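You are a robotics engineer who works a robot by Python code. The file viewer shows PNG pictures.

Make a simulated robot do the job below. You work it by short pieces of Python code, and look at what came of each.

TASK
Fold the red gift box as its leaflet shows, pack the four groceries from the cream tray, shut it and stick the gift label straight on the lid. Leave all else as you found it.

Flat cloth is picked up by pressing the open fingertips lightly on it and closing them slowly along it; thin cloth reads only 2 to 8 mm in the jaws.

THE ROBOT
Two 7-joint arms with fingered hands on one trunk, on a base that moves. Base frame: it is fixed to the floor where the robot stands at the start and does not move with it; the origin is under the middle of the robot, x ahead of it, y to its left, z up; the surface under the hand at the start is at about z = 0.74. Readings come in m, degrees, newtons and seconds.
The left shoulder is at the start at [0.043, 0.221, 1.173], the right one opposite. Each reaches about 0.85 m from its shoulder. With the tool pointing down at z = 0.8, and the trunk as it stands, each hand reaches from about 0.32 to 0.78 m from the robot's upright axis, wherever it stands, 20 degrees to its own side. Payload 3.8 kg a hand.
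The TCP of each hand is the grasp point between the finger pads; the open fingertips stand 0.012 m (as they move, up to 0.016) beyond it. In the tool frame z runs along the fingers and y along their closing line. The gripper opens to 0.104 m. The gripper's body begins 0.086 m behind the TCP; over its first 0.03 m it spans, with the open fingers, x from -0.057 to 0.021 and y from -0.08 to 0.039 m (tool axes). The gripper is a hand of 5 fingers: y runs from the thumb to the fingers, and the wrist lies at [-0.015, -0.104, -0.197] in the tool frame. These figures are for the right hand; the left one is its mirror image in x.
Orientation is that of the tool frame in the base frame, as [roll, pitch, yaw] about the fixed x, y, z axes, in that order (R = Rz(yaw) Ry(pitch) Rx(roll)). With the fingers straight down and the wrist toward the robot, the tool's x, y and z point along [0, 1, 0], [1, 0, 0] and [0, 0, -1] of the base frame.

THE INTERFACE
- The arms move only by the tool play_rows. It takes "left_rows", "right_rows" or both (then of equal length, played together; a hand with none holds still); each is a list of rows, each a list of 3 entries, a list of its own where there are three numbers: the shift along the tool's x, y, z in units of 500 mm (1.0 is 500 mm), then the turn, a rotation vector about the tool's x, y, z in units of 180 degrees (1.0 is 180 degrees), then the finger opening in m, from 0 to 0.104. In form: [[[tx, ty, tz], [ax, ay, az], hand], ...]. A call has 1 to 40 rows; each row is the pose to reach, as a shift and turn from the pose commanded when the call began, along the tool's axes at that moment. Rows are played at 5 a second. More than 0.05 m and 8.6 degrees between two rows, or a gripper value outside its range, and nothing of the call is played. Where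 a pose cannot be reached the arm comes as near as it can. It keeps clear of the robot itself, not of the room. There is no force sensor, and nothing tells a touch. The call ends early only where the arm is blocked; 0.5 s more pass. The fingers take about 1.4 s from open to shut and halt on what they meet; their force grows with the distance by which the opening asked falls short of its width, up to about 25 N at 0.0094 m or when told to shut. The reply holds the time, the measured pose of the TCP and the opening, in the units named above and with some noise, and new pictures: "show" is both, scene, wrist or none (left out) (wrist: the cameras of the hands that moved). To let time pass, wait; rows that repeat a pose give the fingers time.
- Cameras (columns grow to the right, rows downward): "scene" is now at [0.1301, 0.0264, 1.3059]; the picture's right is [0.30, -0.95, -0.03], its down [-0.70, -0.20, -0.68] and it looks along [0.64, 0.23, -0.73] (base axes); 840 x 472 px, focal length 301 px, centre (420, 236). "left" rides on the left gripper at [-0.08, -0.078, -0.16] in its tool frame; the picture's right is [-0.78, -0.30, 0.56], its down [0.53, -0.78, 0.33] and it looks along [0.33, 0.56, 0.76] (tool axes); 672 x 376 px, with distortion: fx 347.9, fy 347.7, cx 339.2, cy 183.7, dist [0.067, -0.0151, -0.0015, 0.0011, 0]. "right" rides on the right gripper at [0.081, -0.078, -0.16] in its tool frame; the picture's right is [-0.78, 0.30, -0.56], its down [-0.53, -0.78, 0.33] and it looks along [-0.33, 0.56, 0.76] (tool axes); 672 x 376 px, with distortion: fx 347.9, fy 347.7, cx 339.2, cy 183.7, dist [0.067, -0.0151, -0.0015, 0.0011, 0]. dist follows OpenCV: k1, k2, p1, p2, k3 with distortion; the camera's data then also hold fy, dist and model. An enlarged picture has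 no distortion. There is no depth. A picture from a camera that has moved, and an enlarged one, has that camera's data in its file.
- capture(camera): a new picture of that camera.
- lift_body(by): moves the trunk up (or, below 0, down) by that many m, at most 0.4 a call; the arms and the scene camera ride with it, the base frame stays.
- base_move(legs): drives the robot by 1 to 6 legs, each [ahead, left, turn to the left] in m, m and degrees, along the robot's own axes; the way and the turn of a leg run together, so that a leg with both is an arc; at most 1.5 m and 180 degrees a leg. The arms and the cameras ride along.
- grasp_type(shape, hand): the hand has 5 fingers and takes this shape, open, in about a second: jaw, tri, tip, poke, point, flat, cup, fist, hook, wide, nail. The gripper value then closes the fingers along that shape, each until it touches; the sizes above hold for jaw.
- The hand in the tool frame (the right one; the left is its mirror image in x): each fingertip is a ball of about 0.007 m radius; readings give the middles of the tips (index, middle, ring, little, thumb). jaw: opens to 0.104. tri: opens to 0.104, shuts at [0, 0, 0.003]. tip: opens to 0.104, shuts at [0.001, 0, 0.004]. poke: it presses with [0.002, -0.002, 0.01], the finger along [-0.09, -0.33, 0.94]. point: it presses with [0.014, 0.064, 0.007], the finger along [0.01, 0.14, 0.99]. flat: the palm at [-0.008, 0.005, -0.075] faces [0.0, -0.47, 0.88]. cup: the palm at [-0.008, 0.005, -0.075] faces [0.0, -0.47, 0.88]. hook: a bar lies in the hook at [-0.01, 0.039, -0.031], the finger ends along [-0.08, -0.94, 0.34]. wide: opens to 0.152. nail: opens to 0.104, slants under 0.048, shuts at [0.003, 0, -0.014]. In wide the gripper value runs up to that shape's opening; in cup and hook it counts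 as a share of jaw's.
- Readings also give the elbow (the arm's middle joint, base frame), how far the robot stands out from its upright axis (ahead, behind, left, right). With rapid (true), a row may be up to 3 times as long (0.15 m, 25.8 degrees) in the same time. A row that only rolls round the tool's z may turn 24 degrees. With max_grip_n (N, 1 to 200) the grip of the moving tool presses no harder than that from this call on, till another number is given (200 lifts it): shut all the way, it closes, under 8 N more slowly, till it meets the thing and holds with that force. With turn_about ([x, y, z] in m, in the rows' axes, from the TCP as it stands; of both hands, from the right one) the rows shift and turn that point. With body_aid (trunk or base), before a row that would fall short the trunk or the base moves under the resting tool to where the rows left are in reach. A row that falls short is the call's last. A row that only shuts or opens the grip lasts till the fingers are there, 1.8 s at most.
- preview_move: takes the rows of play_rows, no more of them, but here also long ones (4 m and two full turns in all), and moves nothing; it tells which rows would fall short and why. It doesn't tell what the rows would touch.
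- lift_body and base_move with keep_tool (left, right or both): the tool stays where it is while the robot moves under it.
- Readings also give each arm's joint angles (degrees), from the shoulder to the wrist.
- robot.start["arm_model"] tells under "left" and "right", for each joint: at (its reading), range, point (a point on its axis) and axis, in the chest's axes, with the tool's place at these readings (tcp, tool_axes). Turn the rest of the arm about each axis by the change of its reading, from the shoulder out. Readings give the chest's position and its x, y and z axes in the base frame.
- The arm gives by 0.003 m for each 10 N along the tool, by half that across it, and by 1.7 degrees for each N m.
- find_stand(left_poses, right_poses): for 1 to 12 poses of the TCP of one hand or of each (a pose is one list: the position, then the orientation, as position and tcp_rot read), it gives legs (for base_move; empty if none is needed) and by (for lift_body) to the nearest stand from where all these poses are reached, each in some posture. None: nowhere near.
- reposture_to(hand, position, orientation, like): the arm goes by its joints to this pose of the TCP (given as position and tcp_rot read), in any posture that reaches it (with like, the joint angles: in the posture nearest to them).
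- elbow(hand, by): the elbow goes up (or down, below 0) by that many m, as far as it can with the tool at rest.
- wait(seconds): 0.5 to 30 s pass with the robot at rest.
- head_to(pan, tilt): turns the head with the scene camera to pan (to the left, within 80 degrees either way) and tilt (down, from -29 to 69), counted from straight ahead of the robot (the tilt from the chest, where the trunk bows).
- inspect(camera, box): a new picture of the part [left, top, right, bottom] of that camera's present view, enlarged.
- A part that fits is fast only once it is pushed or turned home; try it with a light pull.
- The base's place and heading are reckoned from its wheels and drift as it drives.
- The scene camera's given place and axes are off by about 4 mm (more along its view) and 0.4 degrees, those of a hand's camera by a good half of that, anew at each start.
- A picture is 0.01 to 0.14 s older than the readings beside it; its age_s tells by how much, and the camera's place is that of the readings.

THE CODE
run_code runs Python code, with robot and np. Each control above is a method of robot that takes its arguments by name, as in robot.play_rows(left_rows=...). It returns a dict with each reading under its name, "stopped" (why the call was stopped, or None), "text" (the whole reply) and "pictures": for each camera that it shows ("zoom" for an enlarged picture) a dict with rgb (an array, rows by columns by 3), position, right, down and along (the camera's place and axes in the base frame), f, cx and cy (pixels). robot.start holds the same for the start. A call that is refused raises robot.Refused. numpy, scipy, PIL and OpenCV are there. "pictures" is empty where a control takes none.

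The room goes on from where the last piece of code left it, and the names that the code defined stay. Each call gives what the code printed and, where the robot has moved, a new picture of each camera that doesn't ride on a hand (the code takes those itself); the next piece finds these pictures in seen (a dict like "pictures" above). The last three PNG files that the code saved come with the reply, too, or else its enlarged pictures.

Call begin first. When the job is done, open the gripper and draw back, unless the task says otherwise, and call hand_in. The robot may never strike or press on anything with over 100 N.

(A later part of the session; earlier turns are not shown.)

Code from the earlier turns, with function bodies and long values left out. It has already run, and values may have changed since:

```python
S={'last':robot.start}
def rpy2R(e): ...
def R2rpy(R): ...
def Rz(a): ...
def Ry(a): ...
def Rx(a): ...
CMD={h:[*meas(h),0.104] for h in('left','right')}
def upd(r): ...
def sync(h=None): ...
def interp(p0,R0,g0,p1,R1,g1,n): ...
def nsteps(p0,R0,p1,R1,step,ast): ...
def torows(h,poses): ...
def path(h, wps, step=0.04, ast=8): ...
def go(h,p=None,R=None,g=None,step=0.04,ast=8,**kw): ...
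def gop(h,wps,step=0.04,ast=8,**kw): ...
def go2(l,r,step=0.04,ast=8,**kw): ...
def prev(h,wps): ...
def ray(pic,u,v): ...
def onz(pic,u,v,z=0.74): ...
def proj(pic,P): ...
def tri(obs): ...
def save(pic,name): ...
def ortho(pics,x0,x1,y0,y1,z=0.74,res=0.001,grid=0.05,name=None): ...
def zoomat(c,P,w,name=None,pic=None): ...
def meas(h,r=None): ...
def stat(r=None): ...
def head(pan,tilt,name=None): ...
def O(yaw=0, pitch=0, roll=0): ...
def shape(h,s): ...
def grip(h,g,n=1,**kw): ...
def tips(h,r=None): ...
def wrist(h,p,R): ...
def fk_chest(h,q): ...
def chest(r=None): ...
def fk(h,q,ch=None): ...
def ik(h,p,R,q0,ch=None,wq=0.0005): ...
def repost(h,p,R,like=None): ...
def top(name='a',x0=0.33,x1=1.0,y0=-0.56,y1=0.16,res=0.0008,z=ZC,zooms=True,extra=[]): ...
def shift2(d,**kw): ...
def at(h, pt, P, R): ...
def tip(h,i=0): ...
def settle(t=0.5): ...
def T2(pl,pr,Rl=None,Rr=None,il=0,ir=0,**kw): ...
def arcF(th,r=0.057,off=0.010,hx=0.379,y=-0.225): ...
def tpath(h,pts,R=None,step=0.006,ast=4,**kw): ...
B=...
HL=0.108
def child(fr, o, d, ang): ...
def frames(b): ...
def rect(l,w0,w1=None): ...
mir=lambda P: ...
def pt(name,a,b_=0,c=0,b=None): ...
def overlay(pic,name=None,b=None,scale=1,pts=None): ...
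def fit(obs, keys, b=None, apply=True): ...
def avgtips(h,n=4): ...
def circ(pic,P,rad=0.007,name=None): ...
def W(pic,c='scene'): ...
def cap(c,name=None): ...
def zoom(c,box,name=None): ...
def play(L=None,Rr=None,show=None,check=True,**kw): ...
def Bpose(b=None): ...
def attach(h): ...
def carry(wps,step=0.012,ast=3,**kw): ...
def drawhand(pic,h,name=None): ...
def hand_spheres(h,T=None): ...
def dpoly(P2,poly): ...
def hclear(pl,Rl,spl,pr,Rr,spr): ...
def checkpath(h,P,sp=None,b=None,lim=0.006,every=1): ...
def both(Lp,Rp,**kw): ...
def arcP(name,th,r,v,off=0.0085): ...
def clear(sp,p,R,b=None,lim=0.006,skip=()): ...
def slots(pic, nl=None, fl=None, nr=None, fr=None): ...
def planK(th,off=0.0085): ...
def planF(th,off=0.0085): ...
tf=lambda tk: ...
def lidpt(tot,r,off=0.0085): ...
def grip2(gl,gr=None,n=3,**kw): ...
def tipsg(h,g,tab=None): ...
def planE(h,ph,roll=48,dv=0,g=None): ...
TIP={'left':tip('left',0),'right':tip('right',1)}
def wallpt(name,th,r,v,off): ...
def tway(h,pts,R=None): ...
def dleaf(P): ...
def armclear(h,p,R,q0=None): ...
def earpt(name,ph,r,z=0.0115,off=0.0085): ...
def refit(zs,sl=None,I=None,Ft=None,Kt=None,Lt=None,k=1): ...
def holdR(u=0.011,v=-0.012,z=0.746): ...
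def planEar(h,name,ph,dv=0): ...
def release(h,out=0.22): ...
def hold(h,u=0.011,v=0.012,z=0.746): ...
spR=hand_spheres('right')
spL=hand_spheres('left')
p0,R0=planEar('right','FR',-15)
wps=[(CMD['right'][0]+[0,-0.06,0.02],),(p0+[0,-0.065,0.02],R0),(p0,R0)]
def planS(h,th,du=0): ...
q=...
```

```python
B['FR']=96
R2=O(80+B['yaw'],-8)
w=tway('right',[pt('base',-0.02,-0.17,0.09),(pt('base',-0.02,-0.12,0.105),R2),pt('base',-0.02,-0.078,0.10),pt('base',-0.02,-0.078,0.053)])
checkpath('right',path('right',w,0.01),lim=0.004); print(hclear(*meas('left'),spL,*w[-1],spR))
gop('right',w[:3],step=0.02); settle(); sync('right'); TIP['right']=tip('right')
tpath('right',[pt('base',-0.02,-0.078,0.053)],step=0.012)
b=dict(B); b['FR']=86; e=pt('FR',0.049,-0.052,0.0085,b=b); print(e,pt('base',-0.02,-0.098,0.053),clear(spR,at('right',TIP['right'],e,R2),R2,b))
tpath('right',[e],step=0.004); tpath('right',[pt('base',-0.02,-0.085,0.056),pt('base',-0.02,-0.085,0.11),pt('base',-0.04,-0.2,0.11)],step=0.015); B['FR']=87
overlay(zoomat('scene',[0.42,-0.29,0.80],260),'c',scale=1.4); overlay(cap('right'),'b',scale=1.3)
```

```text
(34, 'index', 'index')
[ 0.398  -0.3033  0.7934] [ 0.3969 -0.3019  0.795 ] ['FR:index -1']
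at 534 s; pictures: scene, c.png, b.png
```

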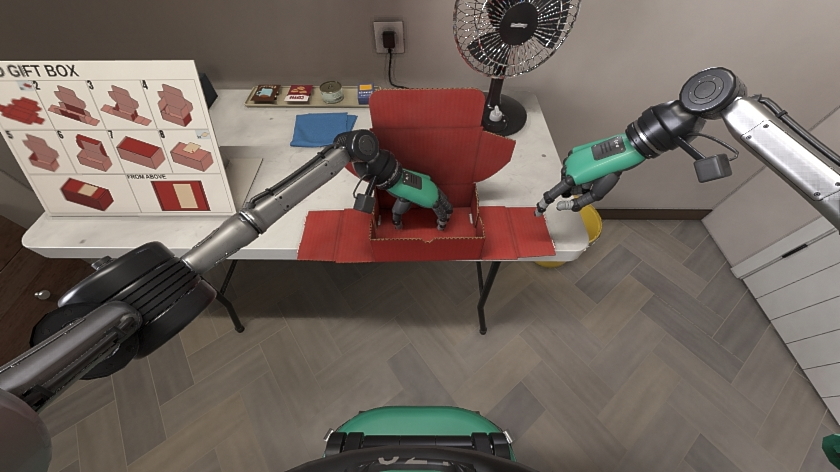

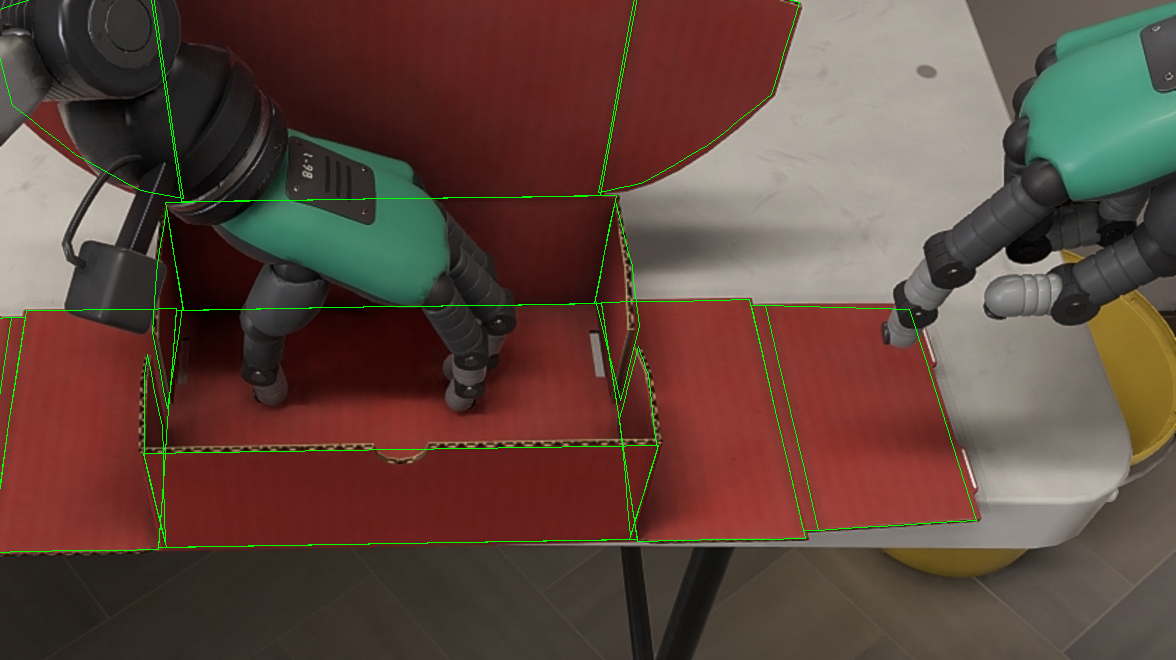

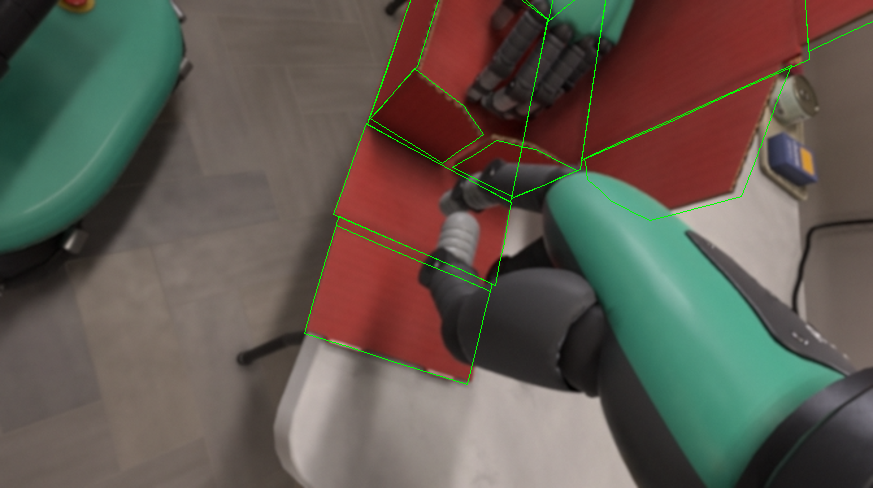

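```python
def liftS_approach(h):
    s=1 if h=='left' else -1
    p0,R0=planS(h,-18); t0=p0+R0@TIP[h]
    w=tway(h,[(np.array([0.345,t0[1]+s*0.06,0.82]),Rz(B['yaw'])@O(-s*40,45)),(np.array([0.32,t0[1]+s*0.03,0.76]),R0),np.array([0.325,t0[1]+s*0.01,0.712])])
    P=path(h,w+[(p0,R0)],0.02,5); checkpath(h,P,lim=0.008)
    gop(h,w,step=0.025,ast=6); settle(); sync(h); TIP[h]=tip(h); gop(h,[planS(h,-18)],step=0.008)
liftS_approach('right'); overlay(cap('right'),'a',scale=1.3)
gop('right',[planS('right',t) for t in range(-15,46,5)],step=0.006,ast=3); B['SR']=45; stat()
overlay(zoomat('scene',[0.42,-0.33,0.80],300),'c',scale=1.4); overlay(cap('right'),'b',scale=1.3)
```

```text
right 23 [ 0.335 -0.395  0.661] ['table:indexTip 6']
left [ 0.4268 -0.1918  0.754 ] [  0.2  -0.2 -88.6] g 0.0736 err mm [ 1.1 -0.5  8. ] ang 0.5 J [54.1, 18.2, -54.2, 70.3, 75.6, -67.8, -56.2] elb [0.17 0.1  0.97]
right [ 0.3444 -0.4035  0.7293] [  0.3 -50.1  45.8] g 0.0 err mm [-0.6 -3.1 -1.8] ang 0.3 J [-10.2, 31.1, -1.0, 90.1, 134.7, -46.8, -112.5] elb [-0.1  -0.56  0.9 ]
t 543.9 stopped None chest [-0.091 -0.19   1.156]
at 544 s; pictures: scene, a.png, c.png, b.png
```

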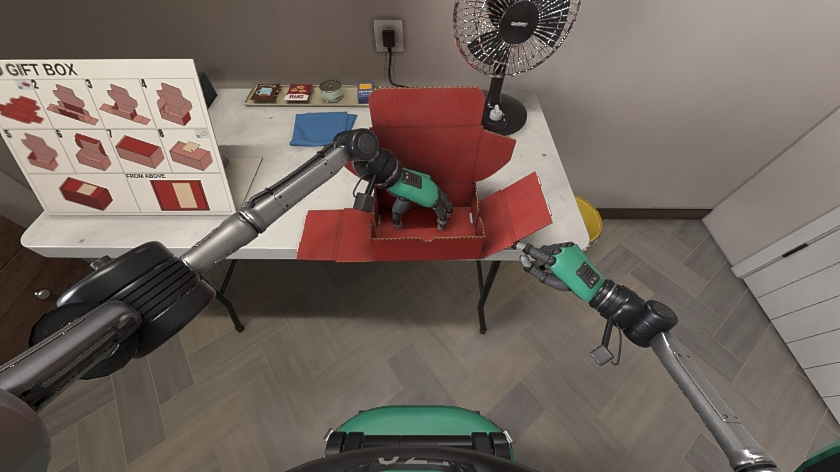

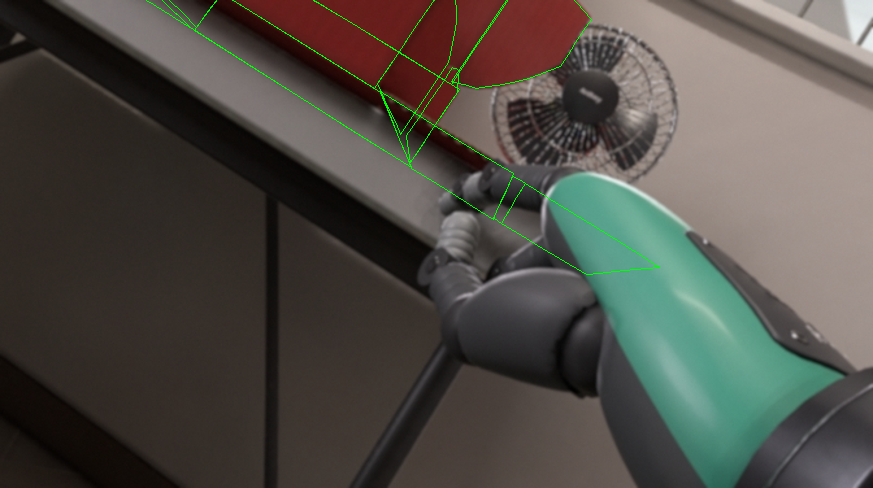

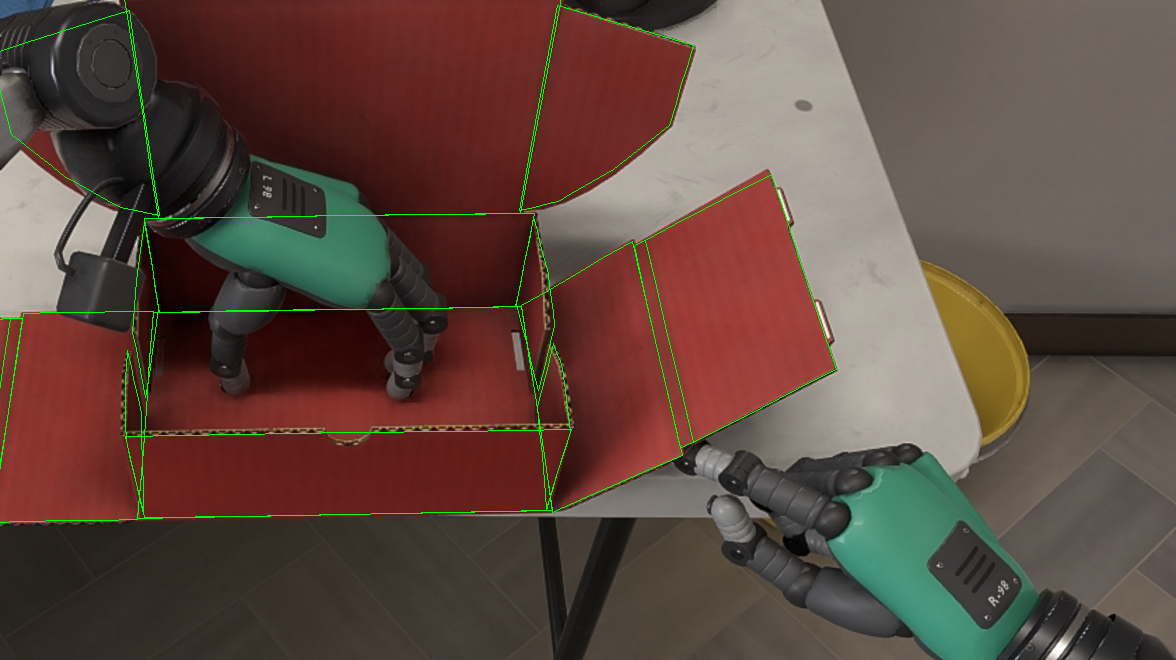

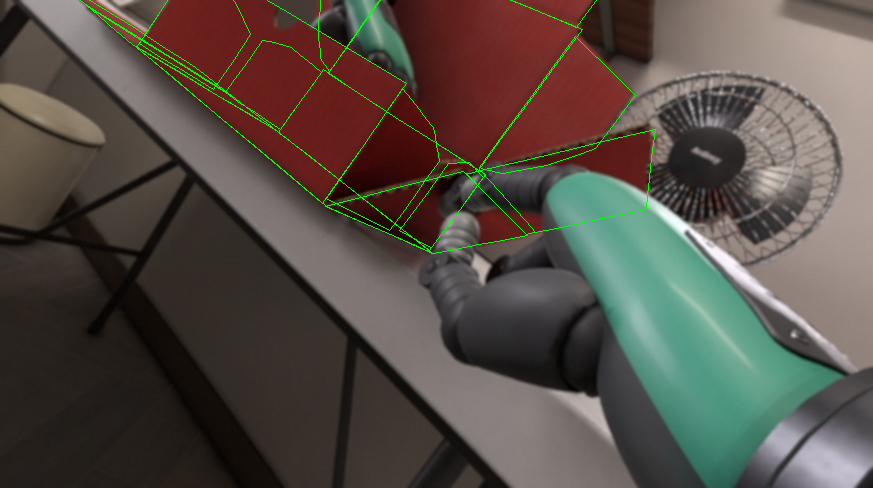

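```python
gop('right',[planS('right',t) for t in range(48,73,4)],step=0.006,ast=3); B['SR']=72
overlay(zoomat('scene',[0.42,-0.33,0.82],300),'a',scale=1.2)
gop('right',[planS('right',t) for t in list(range(75,91,3))+[91]],step=0.005,ast=3); B['SR']=90; settle(2); stat()
overlay(zoomat('scene',[0.42,-0.33,0.82],300),'c',scale=1.4); overlay(cap('right'),'b',scale=1.3)
```

```text
left [ 0.4268 -0.1918  0.754 ] [  0.2  -0.3 -88.6] g 0.0737 err mm [ 1.1 -0.5  8. ] ang 0.6 J [54.0, 18.2, -54.2, 70.1, 75.6, -67.7, -56.4] elb [0.17 0.1  0.97]
right [ 0.3787 -0.3758  0.769 ] [ -0.1 -35.4  71.1] g 0.0001 err mm [ 0.4 -3.6  1.6] ang 0.4 J [16.8, 45.2, -21.4, 84.6, 121.5, -58.5, -91.1] elb [ 0.01 -0.61  0.95]
t 549.8 stopped None chest [-0.091 -0.191  1.157]
at 550 s; pictures: scene, a.png, c.png, b.png
```

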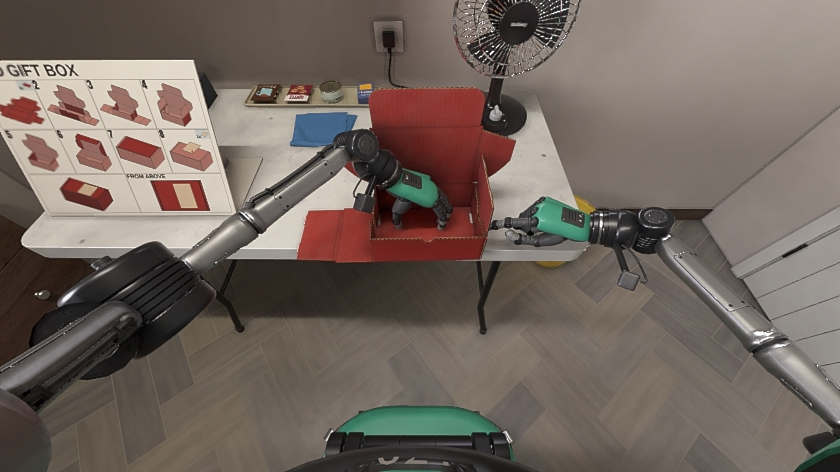

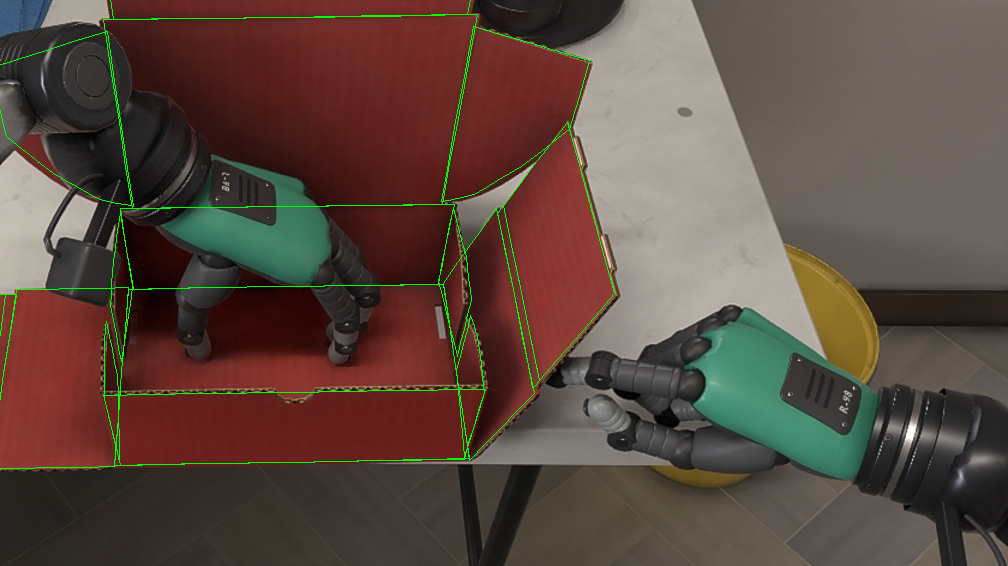

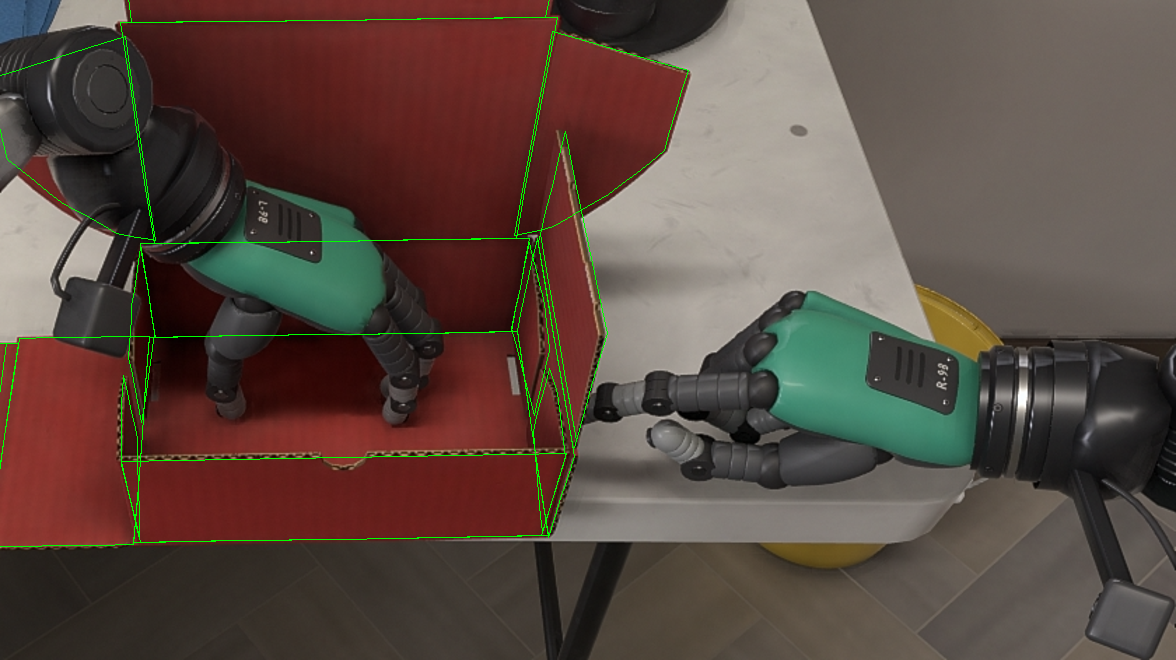

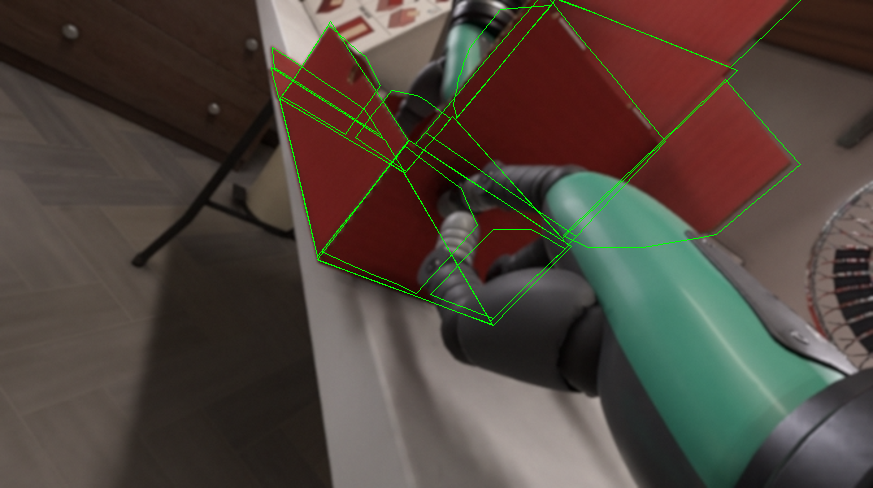

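```python
gop('right',[planS('right',t) for t in(80,70,60,50)],step=0.008)
gop('right',[(CMD['right'][0]+[-0.04,-0.05,0.02],),([0.36,-0.52,0.86],O(85,10))],step=0.025)
shape('right','jaw')
JT={'right':{},'left':{}}
for g in[0.104,0.07,0.04,0.012,0.1]:
    grip('right',g,4); JT['right'][g]=np.array(S['last']['right_fingertips']); JT['left'][g]=JT['right'][g]*[-1,1,1]
# shift the hold
p=CMD['left'][0].copy(); go('left',[p[0],p[1],0.766],step=0.008); grip('left',0.055,3); sync('left')
go('left',pt('base',0.010,0.042,0.024),step=0.01); p=CMD['left'][0].copy(); go('left',[p[0],p[1],0.746],step=0.008); spL=hand_spheres('left'); settle(); sync('right')
zs=zoomat('scene',[0.42,-0.33,0.82],300); B['SR']=62; overlay(zs,'c',scale=1.4)
def bR(h,S_,ps):
    n='L' if h=='left' else 'R'; b=dict(B); b.update({'S'+n:S_,'P'+n:ps/2,'I'+n:ps/2}); return b
def planR(h,S_,ps,sq=0.0,dz=0.0):
    s=1 if h=='left' else -1; n='L' if h=='left' else 'R'; b=bR(h,S_,ps)
    r=np.interp(ps,[0,90,180],[0.056,0.056,0.05])
    f=pt('I'+n,r,s*0.002,-0.0085,b=b); c,Rb=Bpose(); fv=abs((Rb.T@(f-c))[1])
    gt=(HL+0.0085)-fv-0.0145
    g=np.interp(ps,[0,70,105],[0.1,0.1,gt]) if ps<105 else gt
    pit=np.interp(ps,[0,60,105],[12,8,0]) + np.interp(S_,[55,90],[12,0])
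    R=Rb@O(-s*90,pit); T=tipsg(h,g,JT)
    return at(h,T[1],f+[0,0,dz],R),R,max(g-sq,0)
q=S['last']['right_joint angles']
for S_,ps in[(60,0),(75,3),(90,10),(90,45),(90,70),(90,90),(90,110),(90,135),(90,160),(90,180)]:
    p,R,g=planR('right',S_,ps); sp=hand_spheres('right',tipsg('right',g,JT)); a=armclear('right',p,R,q); q=a[0]
    print(S_,ps,round(g,3),clear(sp,p,R,bR('right',S_,ps)),hclear(*meas('left'),spL,p,R,sp),clear(spL,*meas('left'),bR('right',S_,ps),0.008,skip=('base','table')),a[:2])
```

```text
jaw 0.0922 [[0.0077, 0.0587, 0.0031], [-0.0107, 0.0504, 0.0038], [-0.0272, 0.0552, 0.0015], [-0.0441, 0.0448, -0.0127], [0.0018, -0.0521, 0.004]]
60 0 0.1 ['IR:ring -4'] (176, 'middle', 'middle') ['K:little 5', 'lid:palm 3', 'KL:thumb 5', 'WL:wrist -1'] (array([ 44.,  46., -28.,  69., 111., -89., -87.]), np.float64(0.0))
75 3 0.1 ['IR:middleTip 0'] (148, 'middle', 'middle') ['K:little 5', 'lid:palm 3', 'KL:thumb 5', 'WL:wrist -1'] (array([ 45.,  46., -30.,  79., 107., -85., -78.]), np.float64(0.0))
90 10 0.1 ['IR:middleTip -0'] (113, 'middle', 'middle') ['K:little 5', 'lid:palm 3', 'KL:thumb 5', 'WL:wrist -1'] (array([ 48.,  44., -34.,  86., 100., -83., -68.]), np.float64(0.0))
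90 45 0.1 ['IR:middleTip -0'] (78, 'middle', 'middle') ['K:little 5', 'lid:palm 3', 'KL:thumb 5', 'WL:wrist -1'] (array([ 49.,  41., -37.,  88.,  95., -81., -64.]), np.float64(0.0))
90 70 0.1 ['IR:middleTip 0'] (54, 'middle', 'middle') ['K:little 5', 'lid:palm 3', 'KL:thumb 5', 'WL:wrist -1'] (array([ 50.,  39., -40.,  88.,  91., -80., -61.]), np.float64(0.0))
90 90 0.074 ['IR:indexTip -0'] (37, 'middle', 'ring') ['K:little 5', 'lid:palm 3', 'KL:thumb 5', 'WL:wrist -1'] (array([ 51.,  36., -44.,  88.,  86., -79., -58.]), np.float64(0.0))
90 110 0.054 ['FR:thumbTip 3', 'SR:thumbTip 0', 'PR:thumbTip 4', 'IR:indexTip -1'] (27, 'middle', 'ring') ['K:little 5', 'lid:palm 3', 'KL:thumb 5', 'WL:wrist -1'] (array([ 51.,  34., -46.,  87.,  83., -78., -57.]), np.float64(0.0))
90 135 0.044 ['FR:thumbTip 1', 'SR:thumbTip 1', 'IR:indexTip -1'] (29, 'middle', 'ring') ['K:little 5', 'lid:palm 3', 'KL:thumb 5', 'WL:wrist -1'] (array([ 49.,  34., -47.,  85.,  82., -76., -60.]), np.float64(0.0))
90 160 0.026 ['FR:thumbTip 1', 'SR:thumbTip 0', 'IR:indexTip -0'] (38, 'middle', 'ring') ['K:little 5', 'lid:palm 3', 'KL:thumb 5', 'WL:wrist -1'] (array([ 48.,  34., -47.,  83.,  83., -75., -62.]), np.float64(0.0))
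90 180 0.01 ['FR:thumbTip 3', 'SR:thumbTip 2', 'IR:middleTip 0'] (50, 'middle', 'ring') ['K:little 5', 'lid:palm 3', 'KL:thumb 5', 'WL:wrist -1'] (array([ 48.,  35., -46.,  82.,  83., -75., -64.]), np.float64(0.0))
at 569 s; pictures: scene, c.png
```

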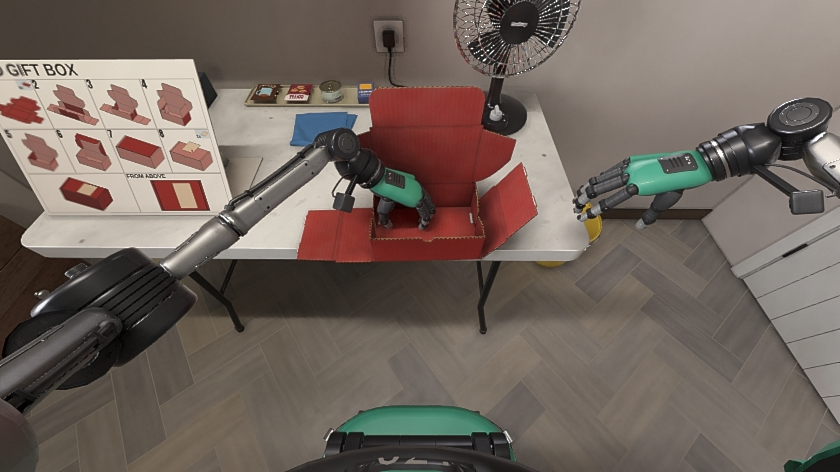

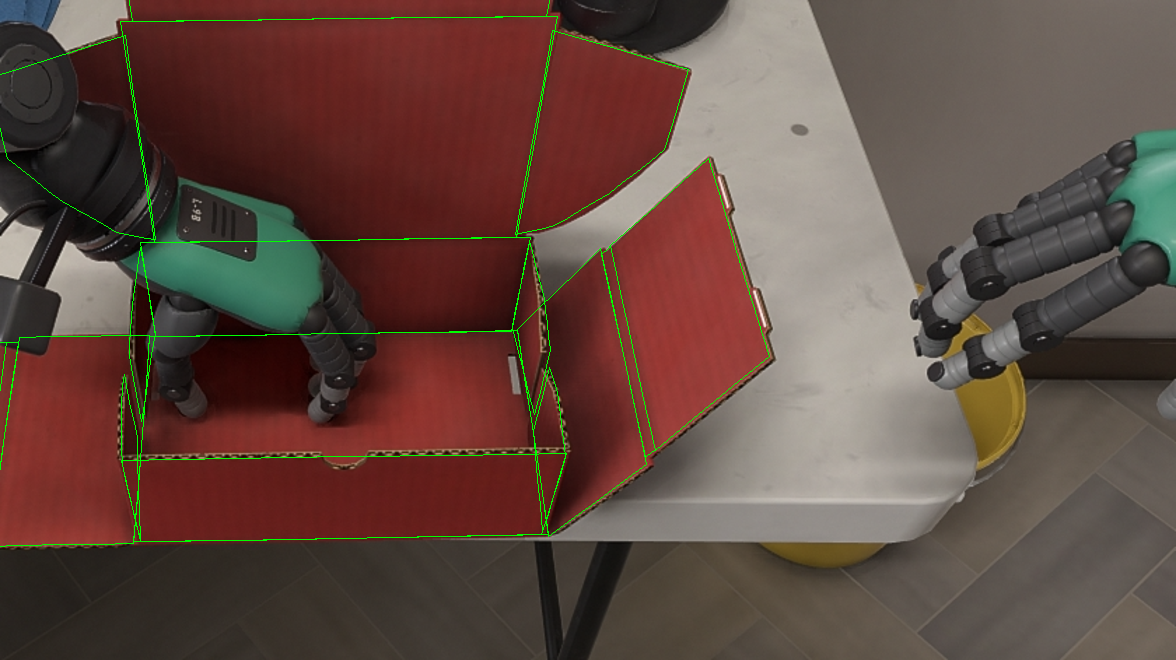

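```python
def one(h,P,**kw): return play(L=P,**kw) if h=='left' else play(Rr=P,**kw)
def rollstart(h,S0):
    s=1 if h=='left' else -1
    p,R,g=planR(h,S0-5,0); w=[(p+[0,s*0.03,-0.005],R,g)]
    checkpath(h,path(h,w,0.01),lim=0.004); gop(h,w,step=0.02); settle(); sync(h); gop(h,[(p,R,g)],step=0.01)
    seq=[(S_,np.interp(S_,[S0,90],[0,10])) for S_ in np.arange(S0-3,90,2.5)]+[(90,ps) for ps in np.arange(10,91,5)]
    one(h,[planR(h,*x) for x in seq])
rollstart('right',62); stat(); b=bR('right',90,90)
overlay(zoomat('scene',[0.42,-0.29,0.82],260),'c',b,scale=1.4); overlay(cap('right'),'b',b,scale=1.3); overlay(cap('left'),'a',b,scale=1.3)
```

```text
left [ 0.4261 -0.1627  0.7541] [  0.1  -0.2 -88.6] g 0.0532 err mm [ 2.1 -1.4  8.1] ang 0.4 J [52.8, 21.7, -52.3, 72.2, 77.0, -69.2, -58.4] elb [0.16 0.12 0.96]
right [ 0.4038 -0.2937  0.8337] [-0.2 -2.9 91. ] g 0.0688 err mm [0.6 1.1 0.1] ang 0.3 J [51.7, 36.7, -45.0, 88.0, 87.2, -77.6, -58.2] elb [ 0.13 -0.57  0.99]
t 578.8 stopped None chest [-0.09  -0.189  1.157]
at 579 s; pictures: scene, c.png, b.png, a.png
```

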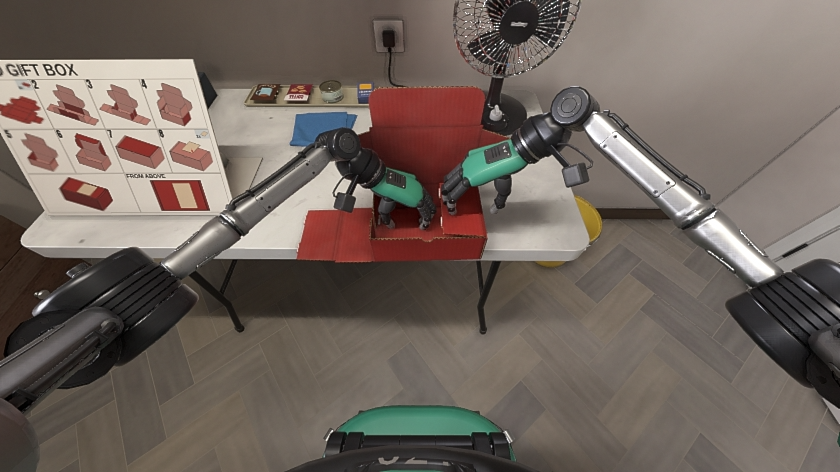

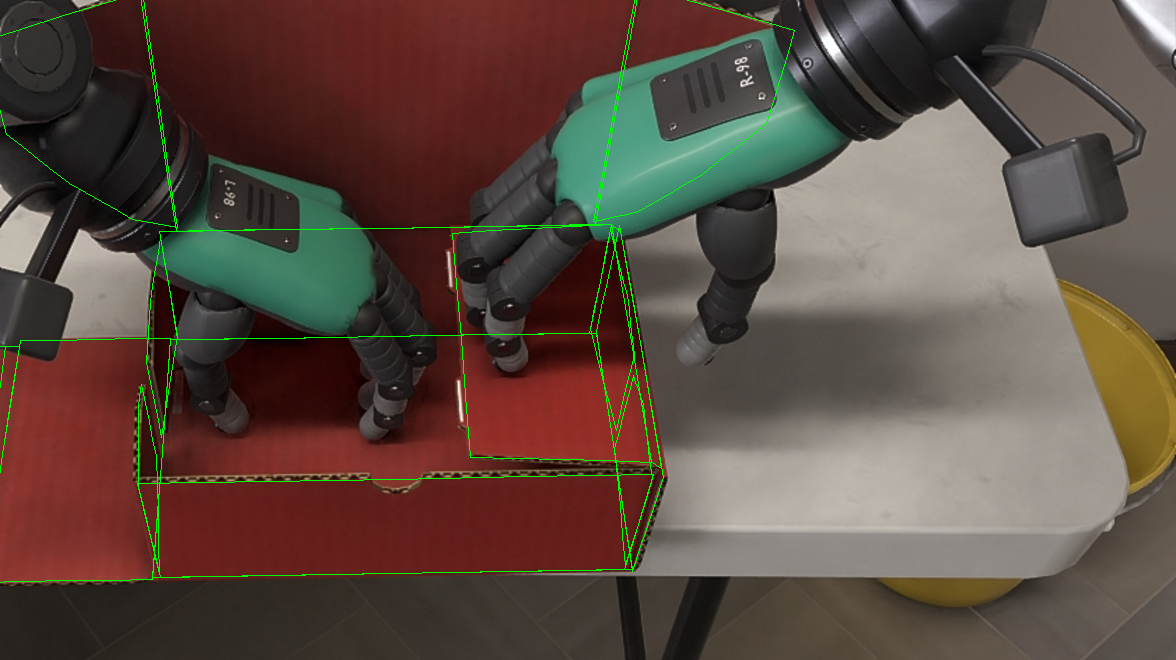

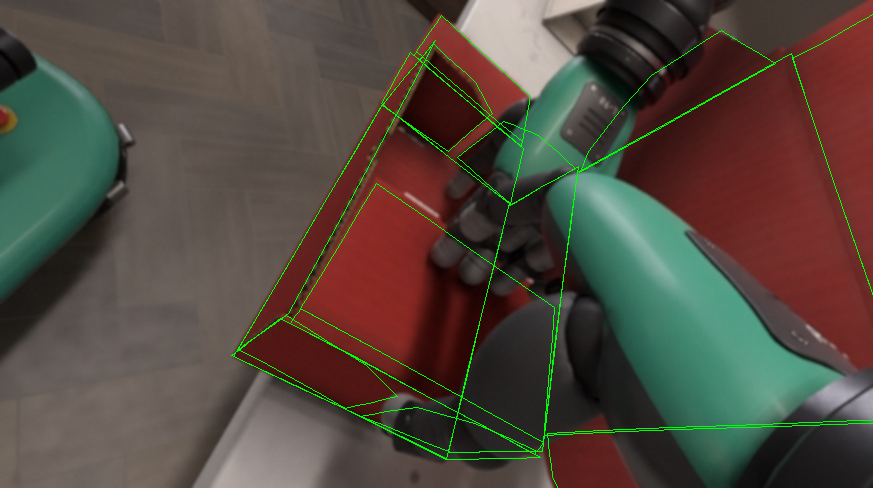

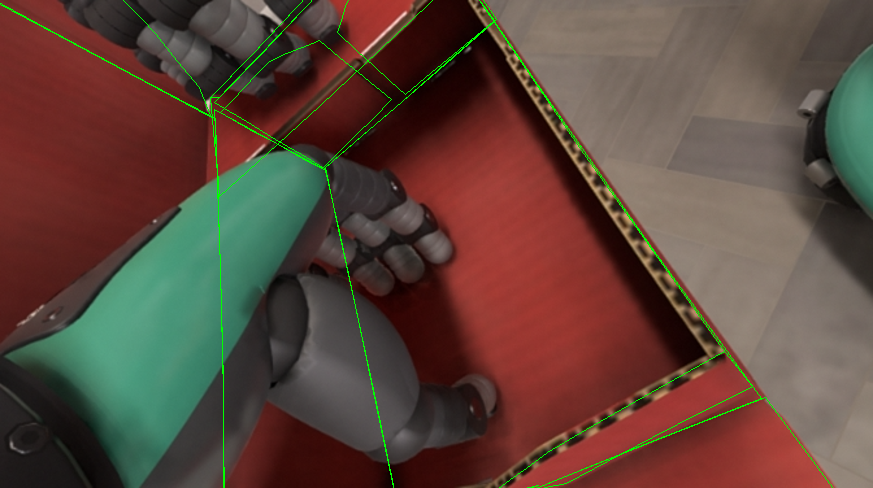

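```python
one('right',[planR('right',90,ps) for ps in np.arange(93,151,3)]); settle(); stat(); b=bR('right',90,150); print(tips('right')[[0,1,4]])
overlay(zoomat('scene',[0.42,-0.29,0.80],220),'c',b,scale=1.4); save(cap('right'),'b'); save(cap('left'),'a')
```

```text
left [ 0.426  -0.1627  0.7541] [  0.1  -0.2 -88.7] g 0.0532 err mm [ 2.  -1.4  8.1] ang 0.5 J [52.8, 21.8, -52.3, 72.2, 77.1, -69.2, -58.4] elb [0.16 0.12 0.96]
right [ 0.4039 -0.2954  0.7821] [-0.2 -0.1 91. ] g 0.0352 err mm [ 0.4  0.4 -0.3] ang 0.3 J [49.4, 34.8, -47.6, 84.0, 83.2, -74.5, -61.4] elb [ 0.13 -0.56  0.97]
t 584.0 stopped None chest [-0.09  -0.189  1.157]
[[ 0.397  -0.2728  0.779 ]
 [ 0.4143 -0.2711  0.7788]
 [ 0.4041 -0.3204  0.7785]]
at 584 s; pictures: scene, c.png, b.png, a.png
```

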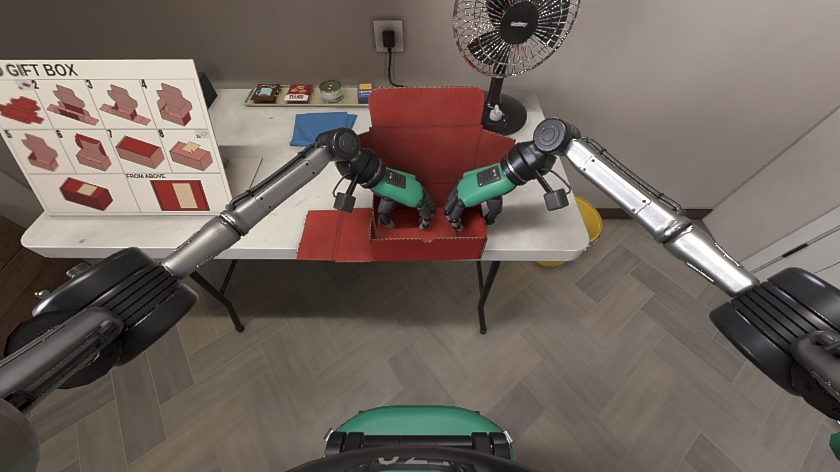

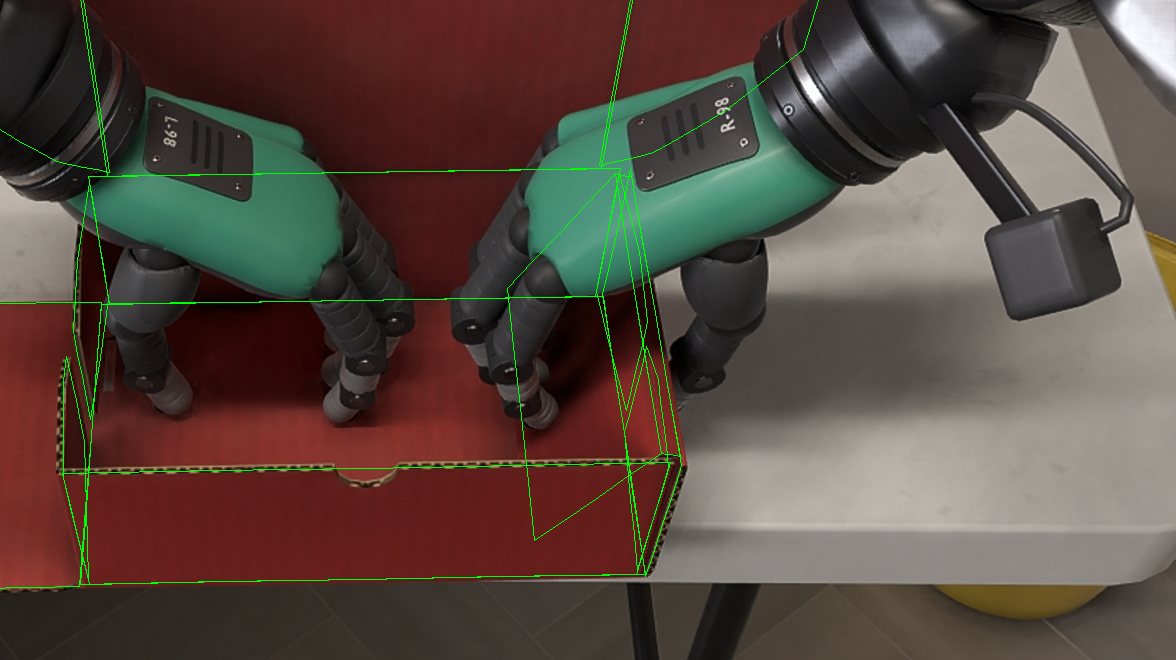

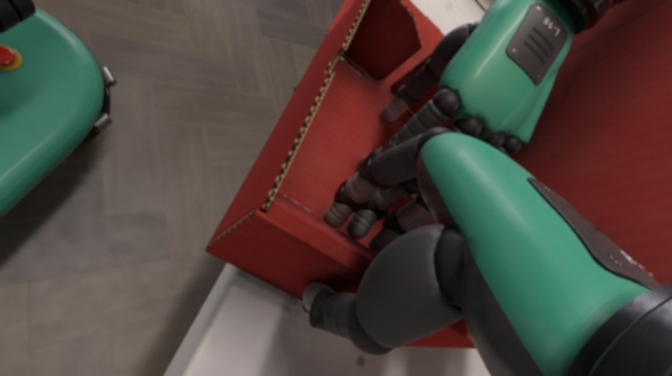

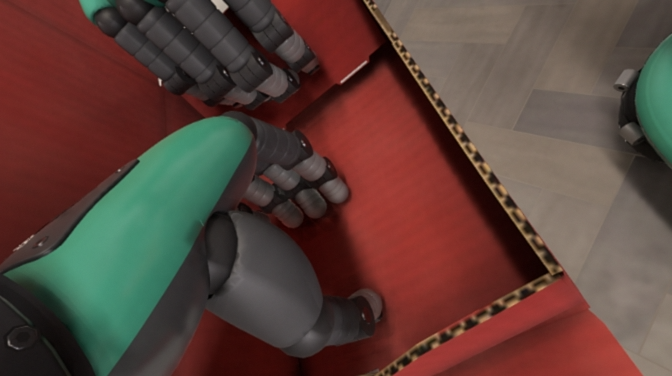

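```python
one('right',[planR('right',90,ps,sq=np.interp(ps,[150,180],[0,0.003])) for ps in np.arange(152,181,2)]); settle(); stat(); print(tips('right')[[0,1,4]])
wl=cap('left'); zoomat('left',pt('base',-0.02,-0.095,0.01),260,'a',wl)
go('right',pt('base',-0.012,-0.1045,0.029),g=0.0); grip('right',0.0,4); settle(); stat(); print(tips('right')[[0,1,4]])
zoomat('left',pt('base',-0.02,-0.095,0.01),260,'b'); 
overlay(zoomat('scene',[0.42,-0.29,0.80],220),'c',bR('right',90,180),scale=1.4)
```

```text
left [ 0.4264 -0.1605  0.7539] [  0.1  -0.1 -88.6] g 0.0529 err mm [2.3 0.8 7.9] ang 0.4 J [52.8, 21.8, -52.3, 72.1, 77.0, -69.2, -58.5] elb [0.16 0.12 0.96]
right [ 0.4042 -0.3051  0.7767] [-0.1 -0.3 91.1] g 0.0126 err mm [-0.2  3.9  4.1] ang 0.3 J [48.7, 35.4, -47.1, 82.6, 84.0, -74.4, -63.7] elb [ 0.13 -0.56  0.98]
t 588.3 stopped None chest [-0.09  -0.189  1.156]
[[ 0.3984 -0.2939  0.7729]
 [ 0.4139 -0.2936  0.7756]
 [ 0.4041 -0.3144  0.775 ]]
left [ 0.4263 -0.1605  0.7539] [  0.2  -0.1 -88.6] g 0.0529 err mm [2.2 0.8 7.9] ang 0.4 J [52.8, 21.8, -52.3, 72.1, 77.0, -69.2, -58.5] elb [0.16 0.12 0.96]
right [ 0.4043 -0.305   0.7768] [-0.1 -0.3 91.1] g 0.0097 err mm [-0.7  3.2  5.8] ang 0.3 J [48.7, 35.4, -47.1, 82.6, 84.1, -74.4, -63.8] elb [ 0.13 -0.56  0.98]
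t 590.4 stopped None chest [-0.09  -0.189  1.156]
[[ 0.3982 -0.2962  0.7737]
 [ 0.4157 -0.2949  0.7755]
 [ 0.4043 -0.3143  0.7751]]
at 590 s; pictures: scene, a.png, b.png, c.png
```

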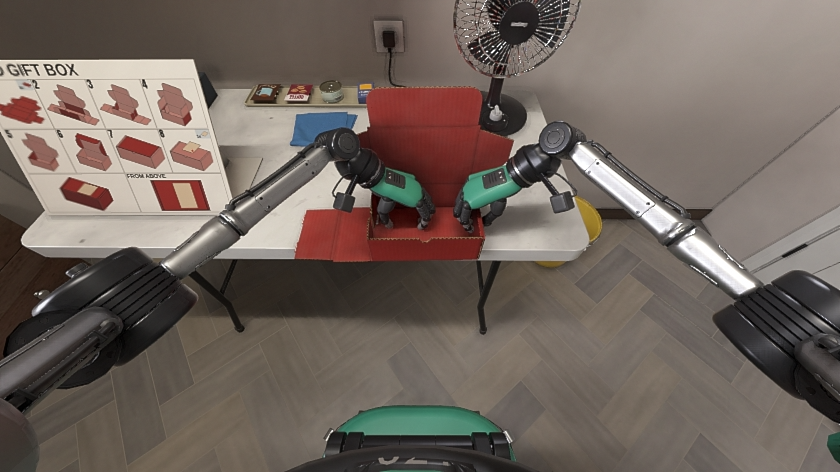

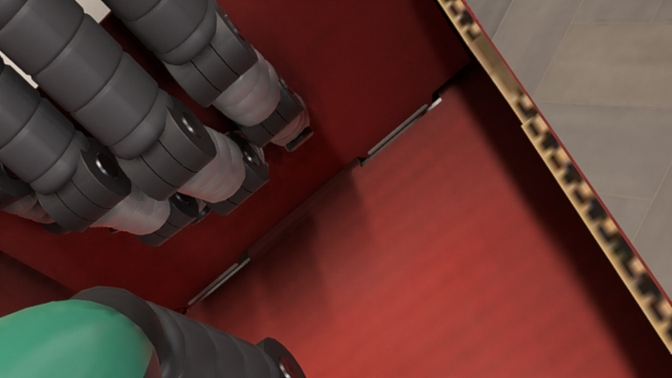

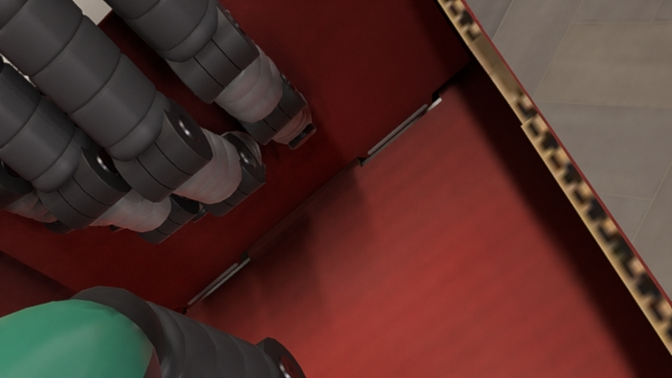

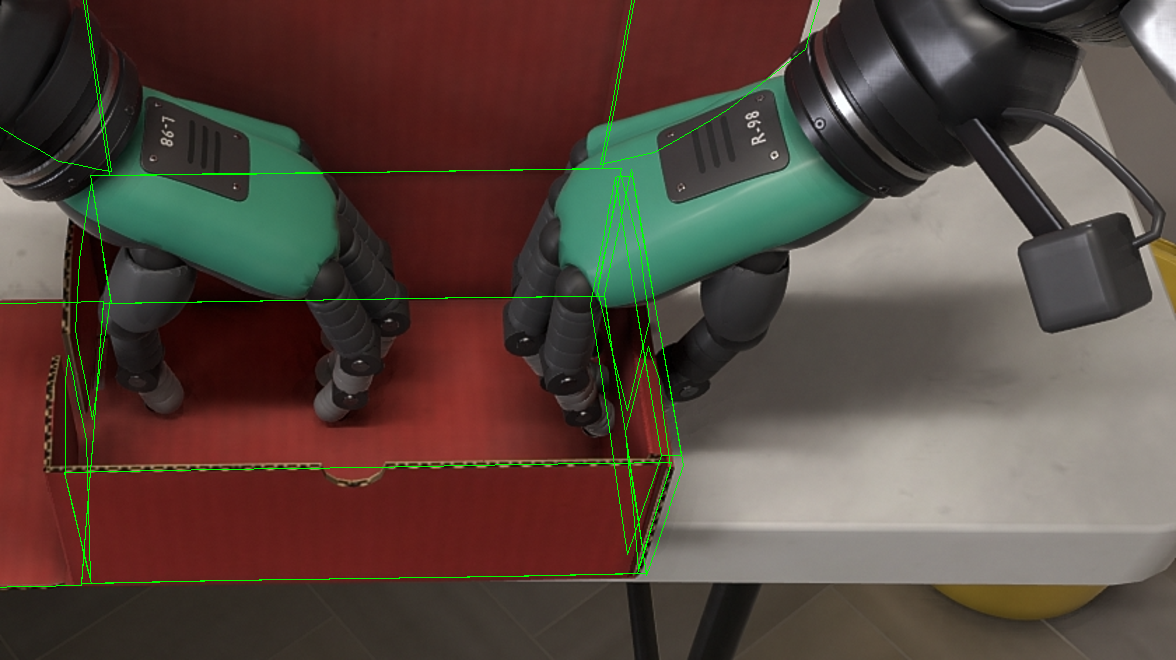

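```python
sync('right'); 
for g in(0.012,0.018,0.026,0.035): grip('right',g,2)
settle(1); zoomat('left',pt('base',-0.02,-0.095,0.01),260,'a')
go('right',CMD['right'][0]+[0,0,0.08],step=0.015); go('right',CMD['right'][0]+[-0.02,-0.10,0.0],step=0.025); settle(1)
B['y']+=0.0042; B.update(SR=90,PR=90,IR=90,FR=90,KR=90)
wl=cap('left'); zoomat('left',pt('base',0.0,-0.095,0.02),360,'b',wl)
overlay(zoomat('scene',[0.42,-0.27,0.80],220),'c',scale=1.4)
```

```text
at 600 s; pictures: scene, a.png, b.png, c.png
```

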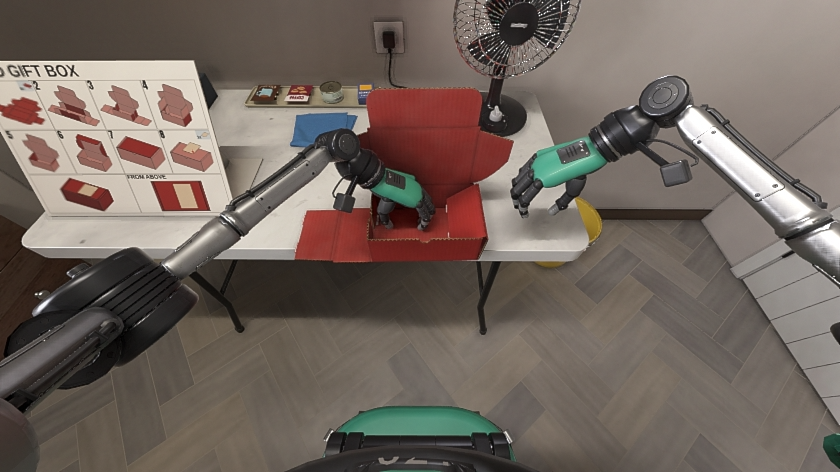

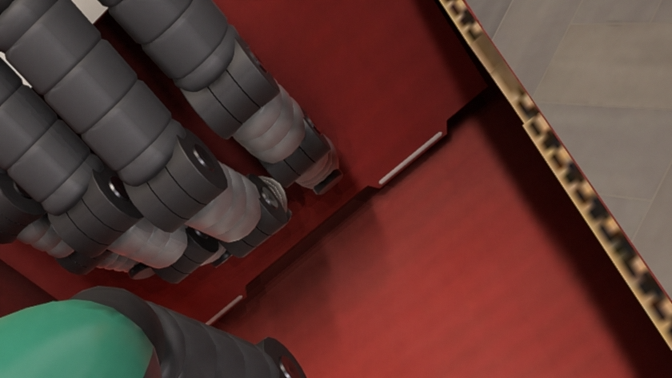

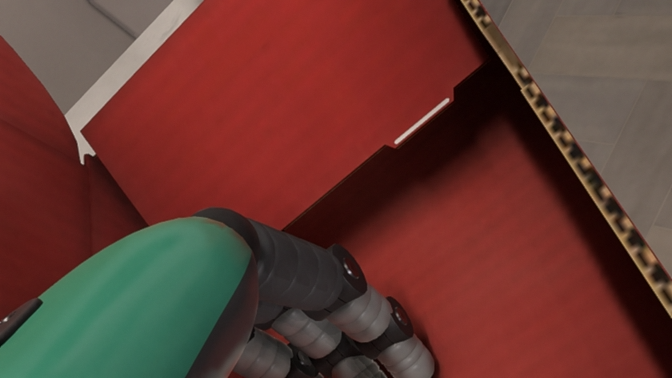

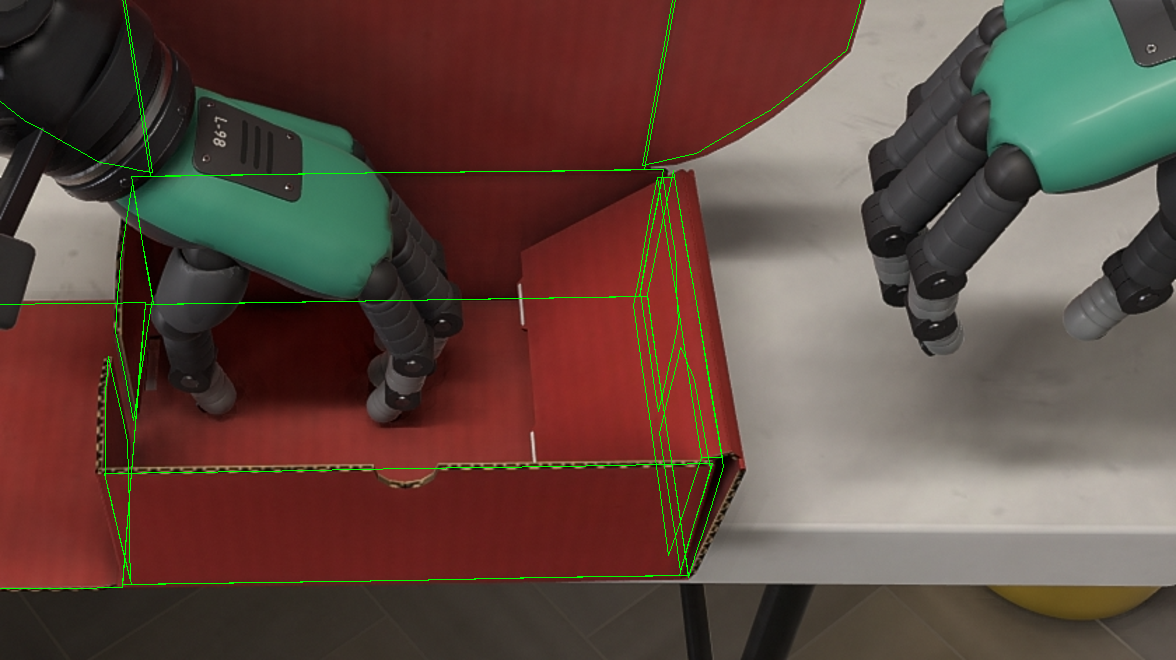

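```python
wl=cap('left'); print(proj(wl,pt('base',-0.036,-0.05,0.02)))
zoom('left',[310,50,422,113],'a')
zoomat('scene',pt('base',0.036,0.1016,0),60,'b')
wr=cap('right'); zoomat('right',pt('base',-0.065,-0.108,0.065),130,'c',wr)
```

```text
[[355.1457  81.6414]]
at 600 s; pictures: a.png, b.png, c.png
```

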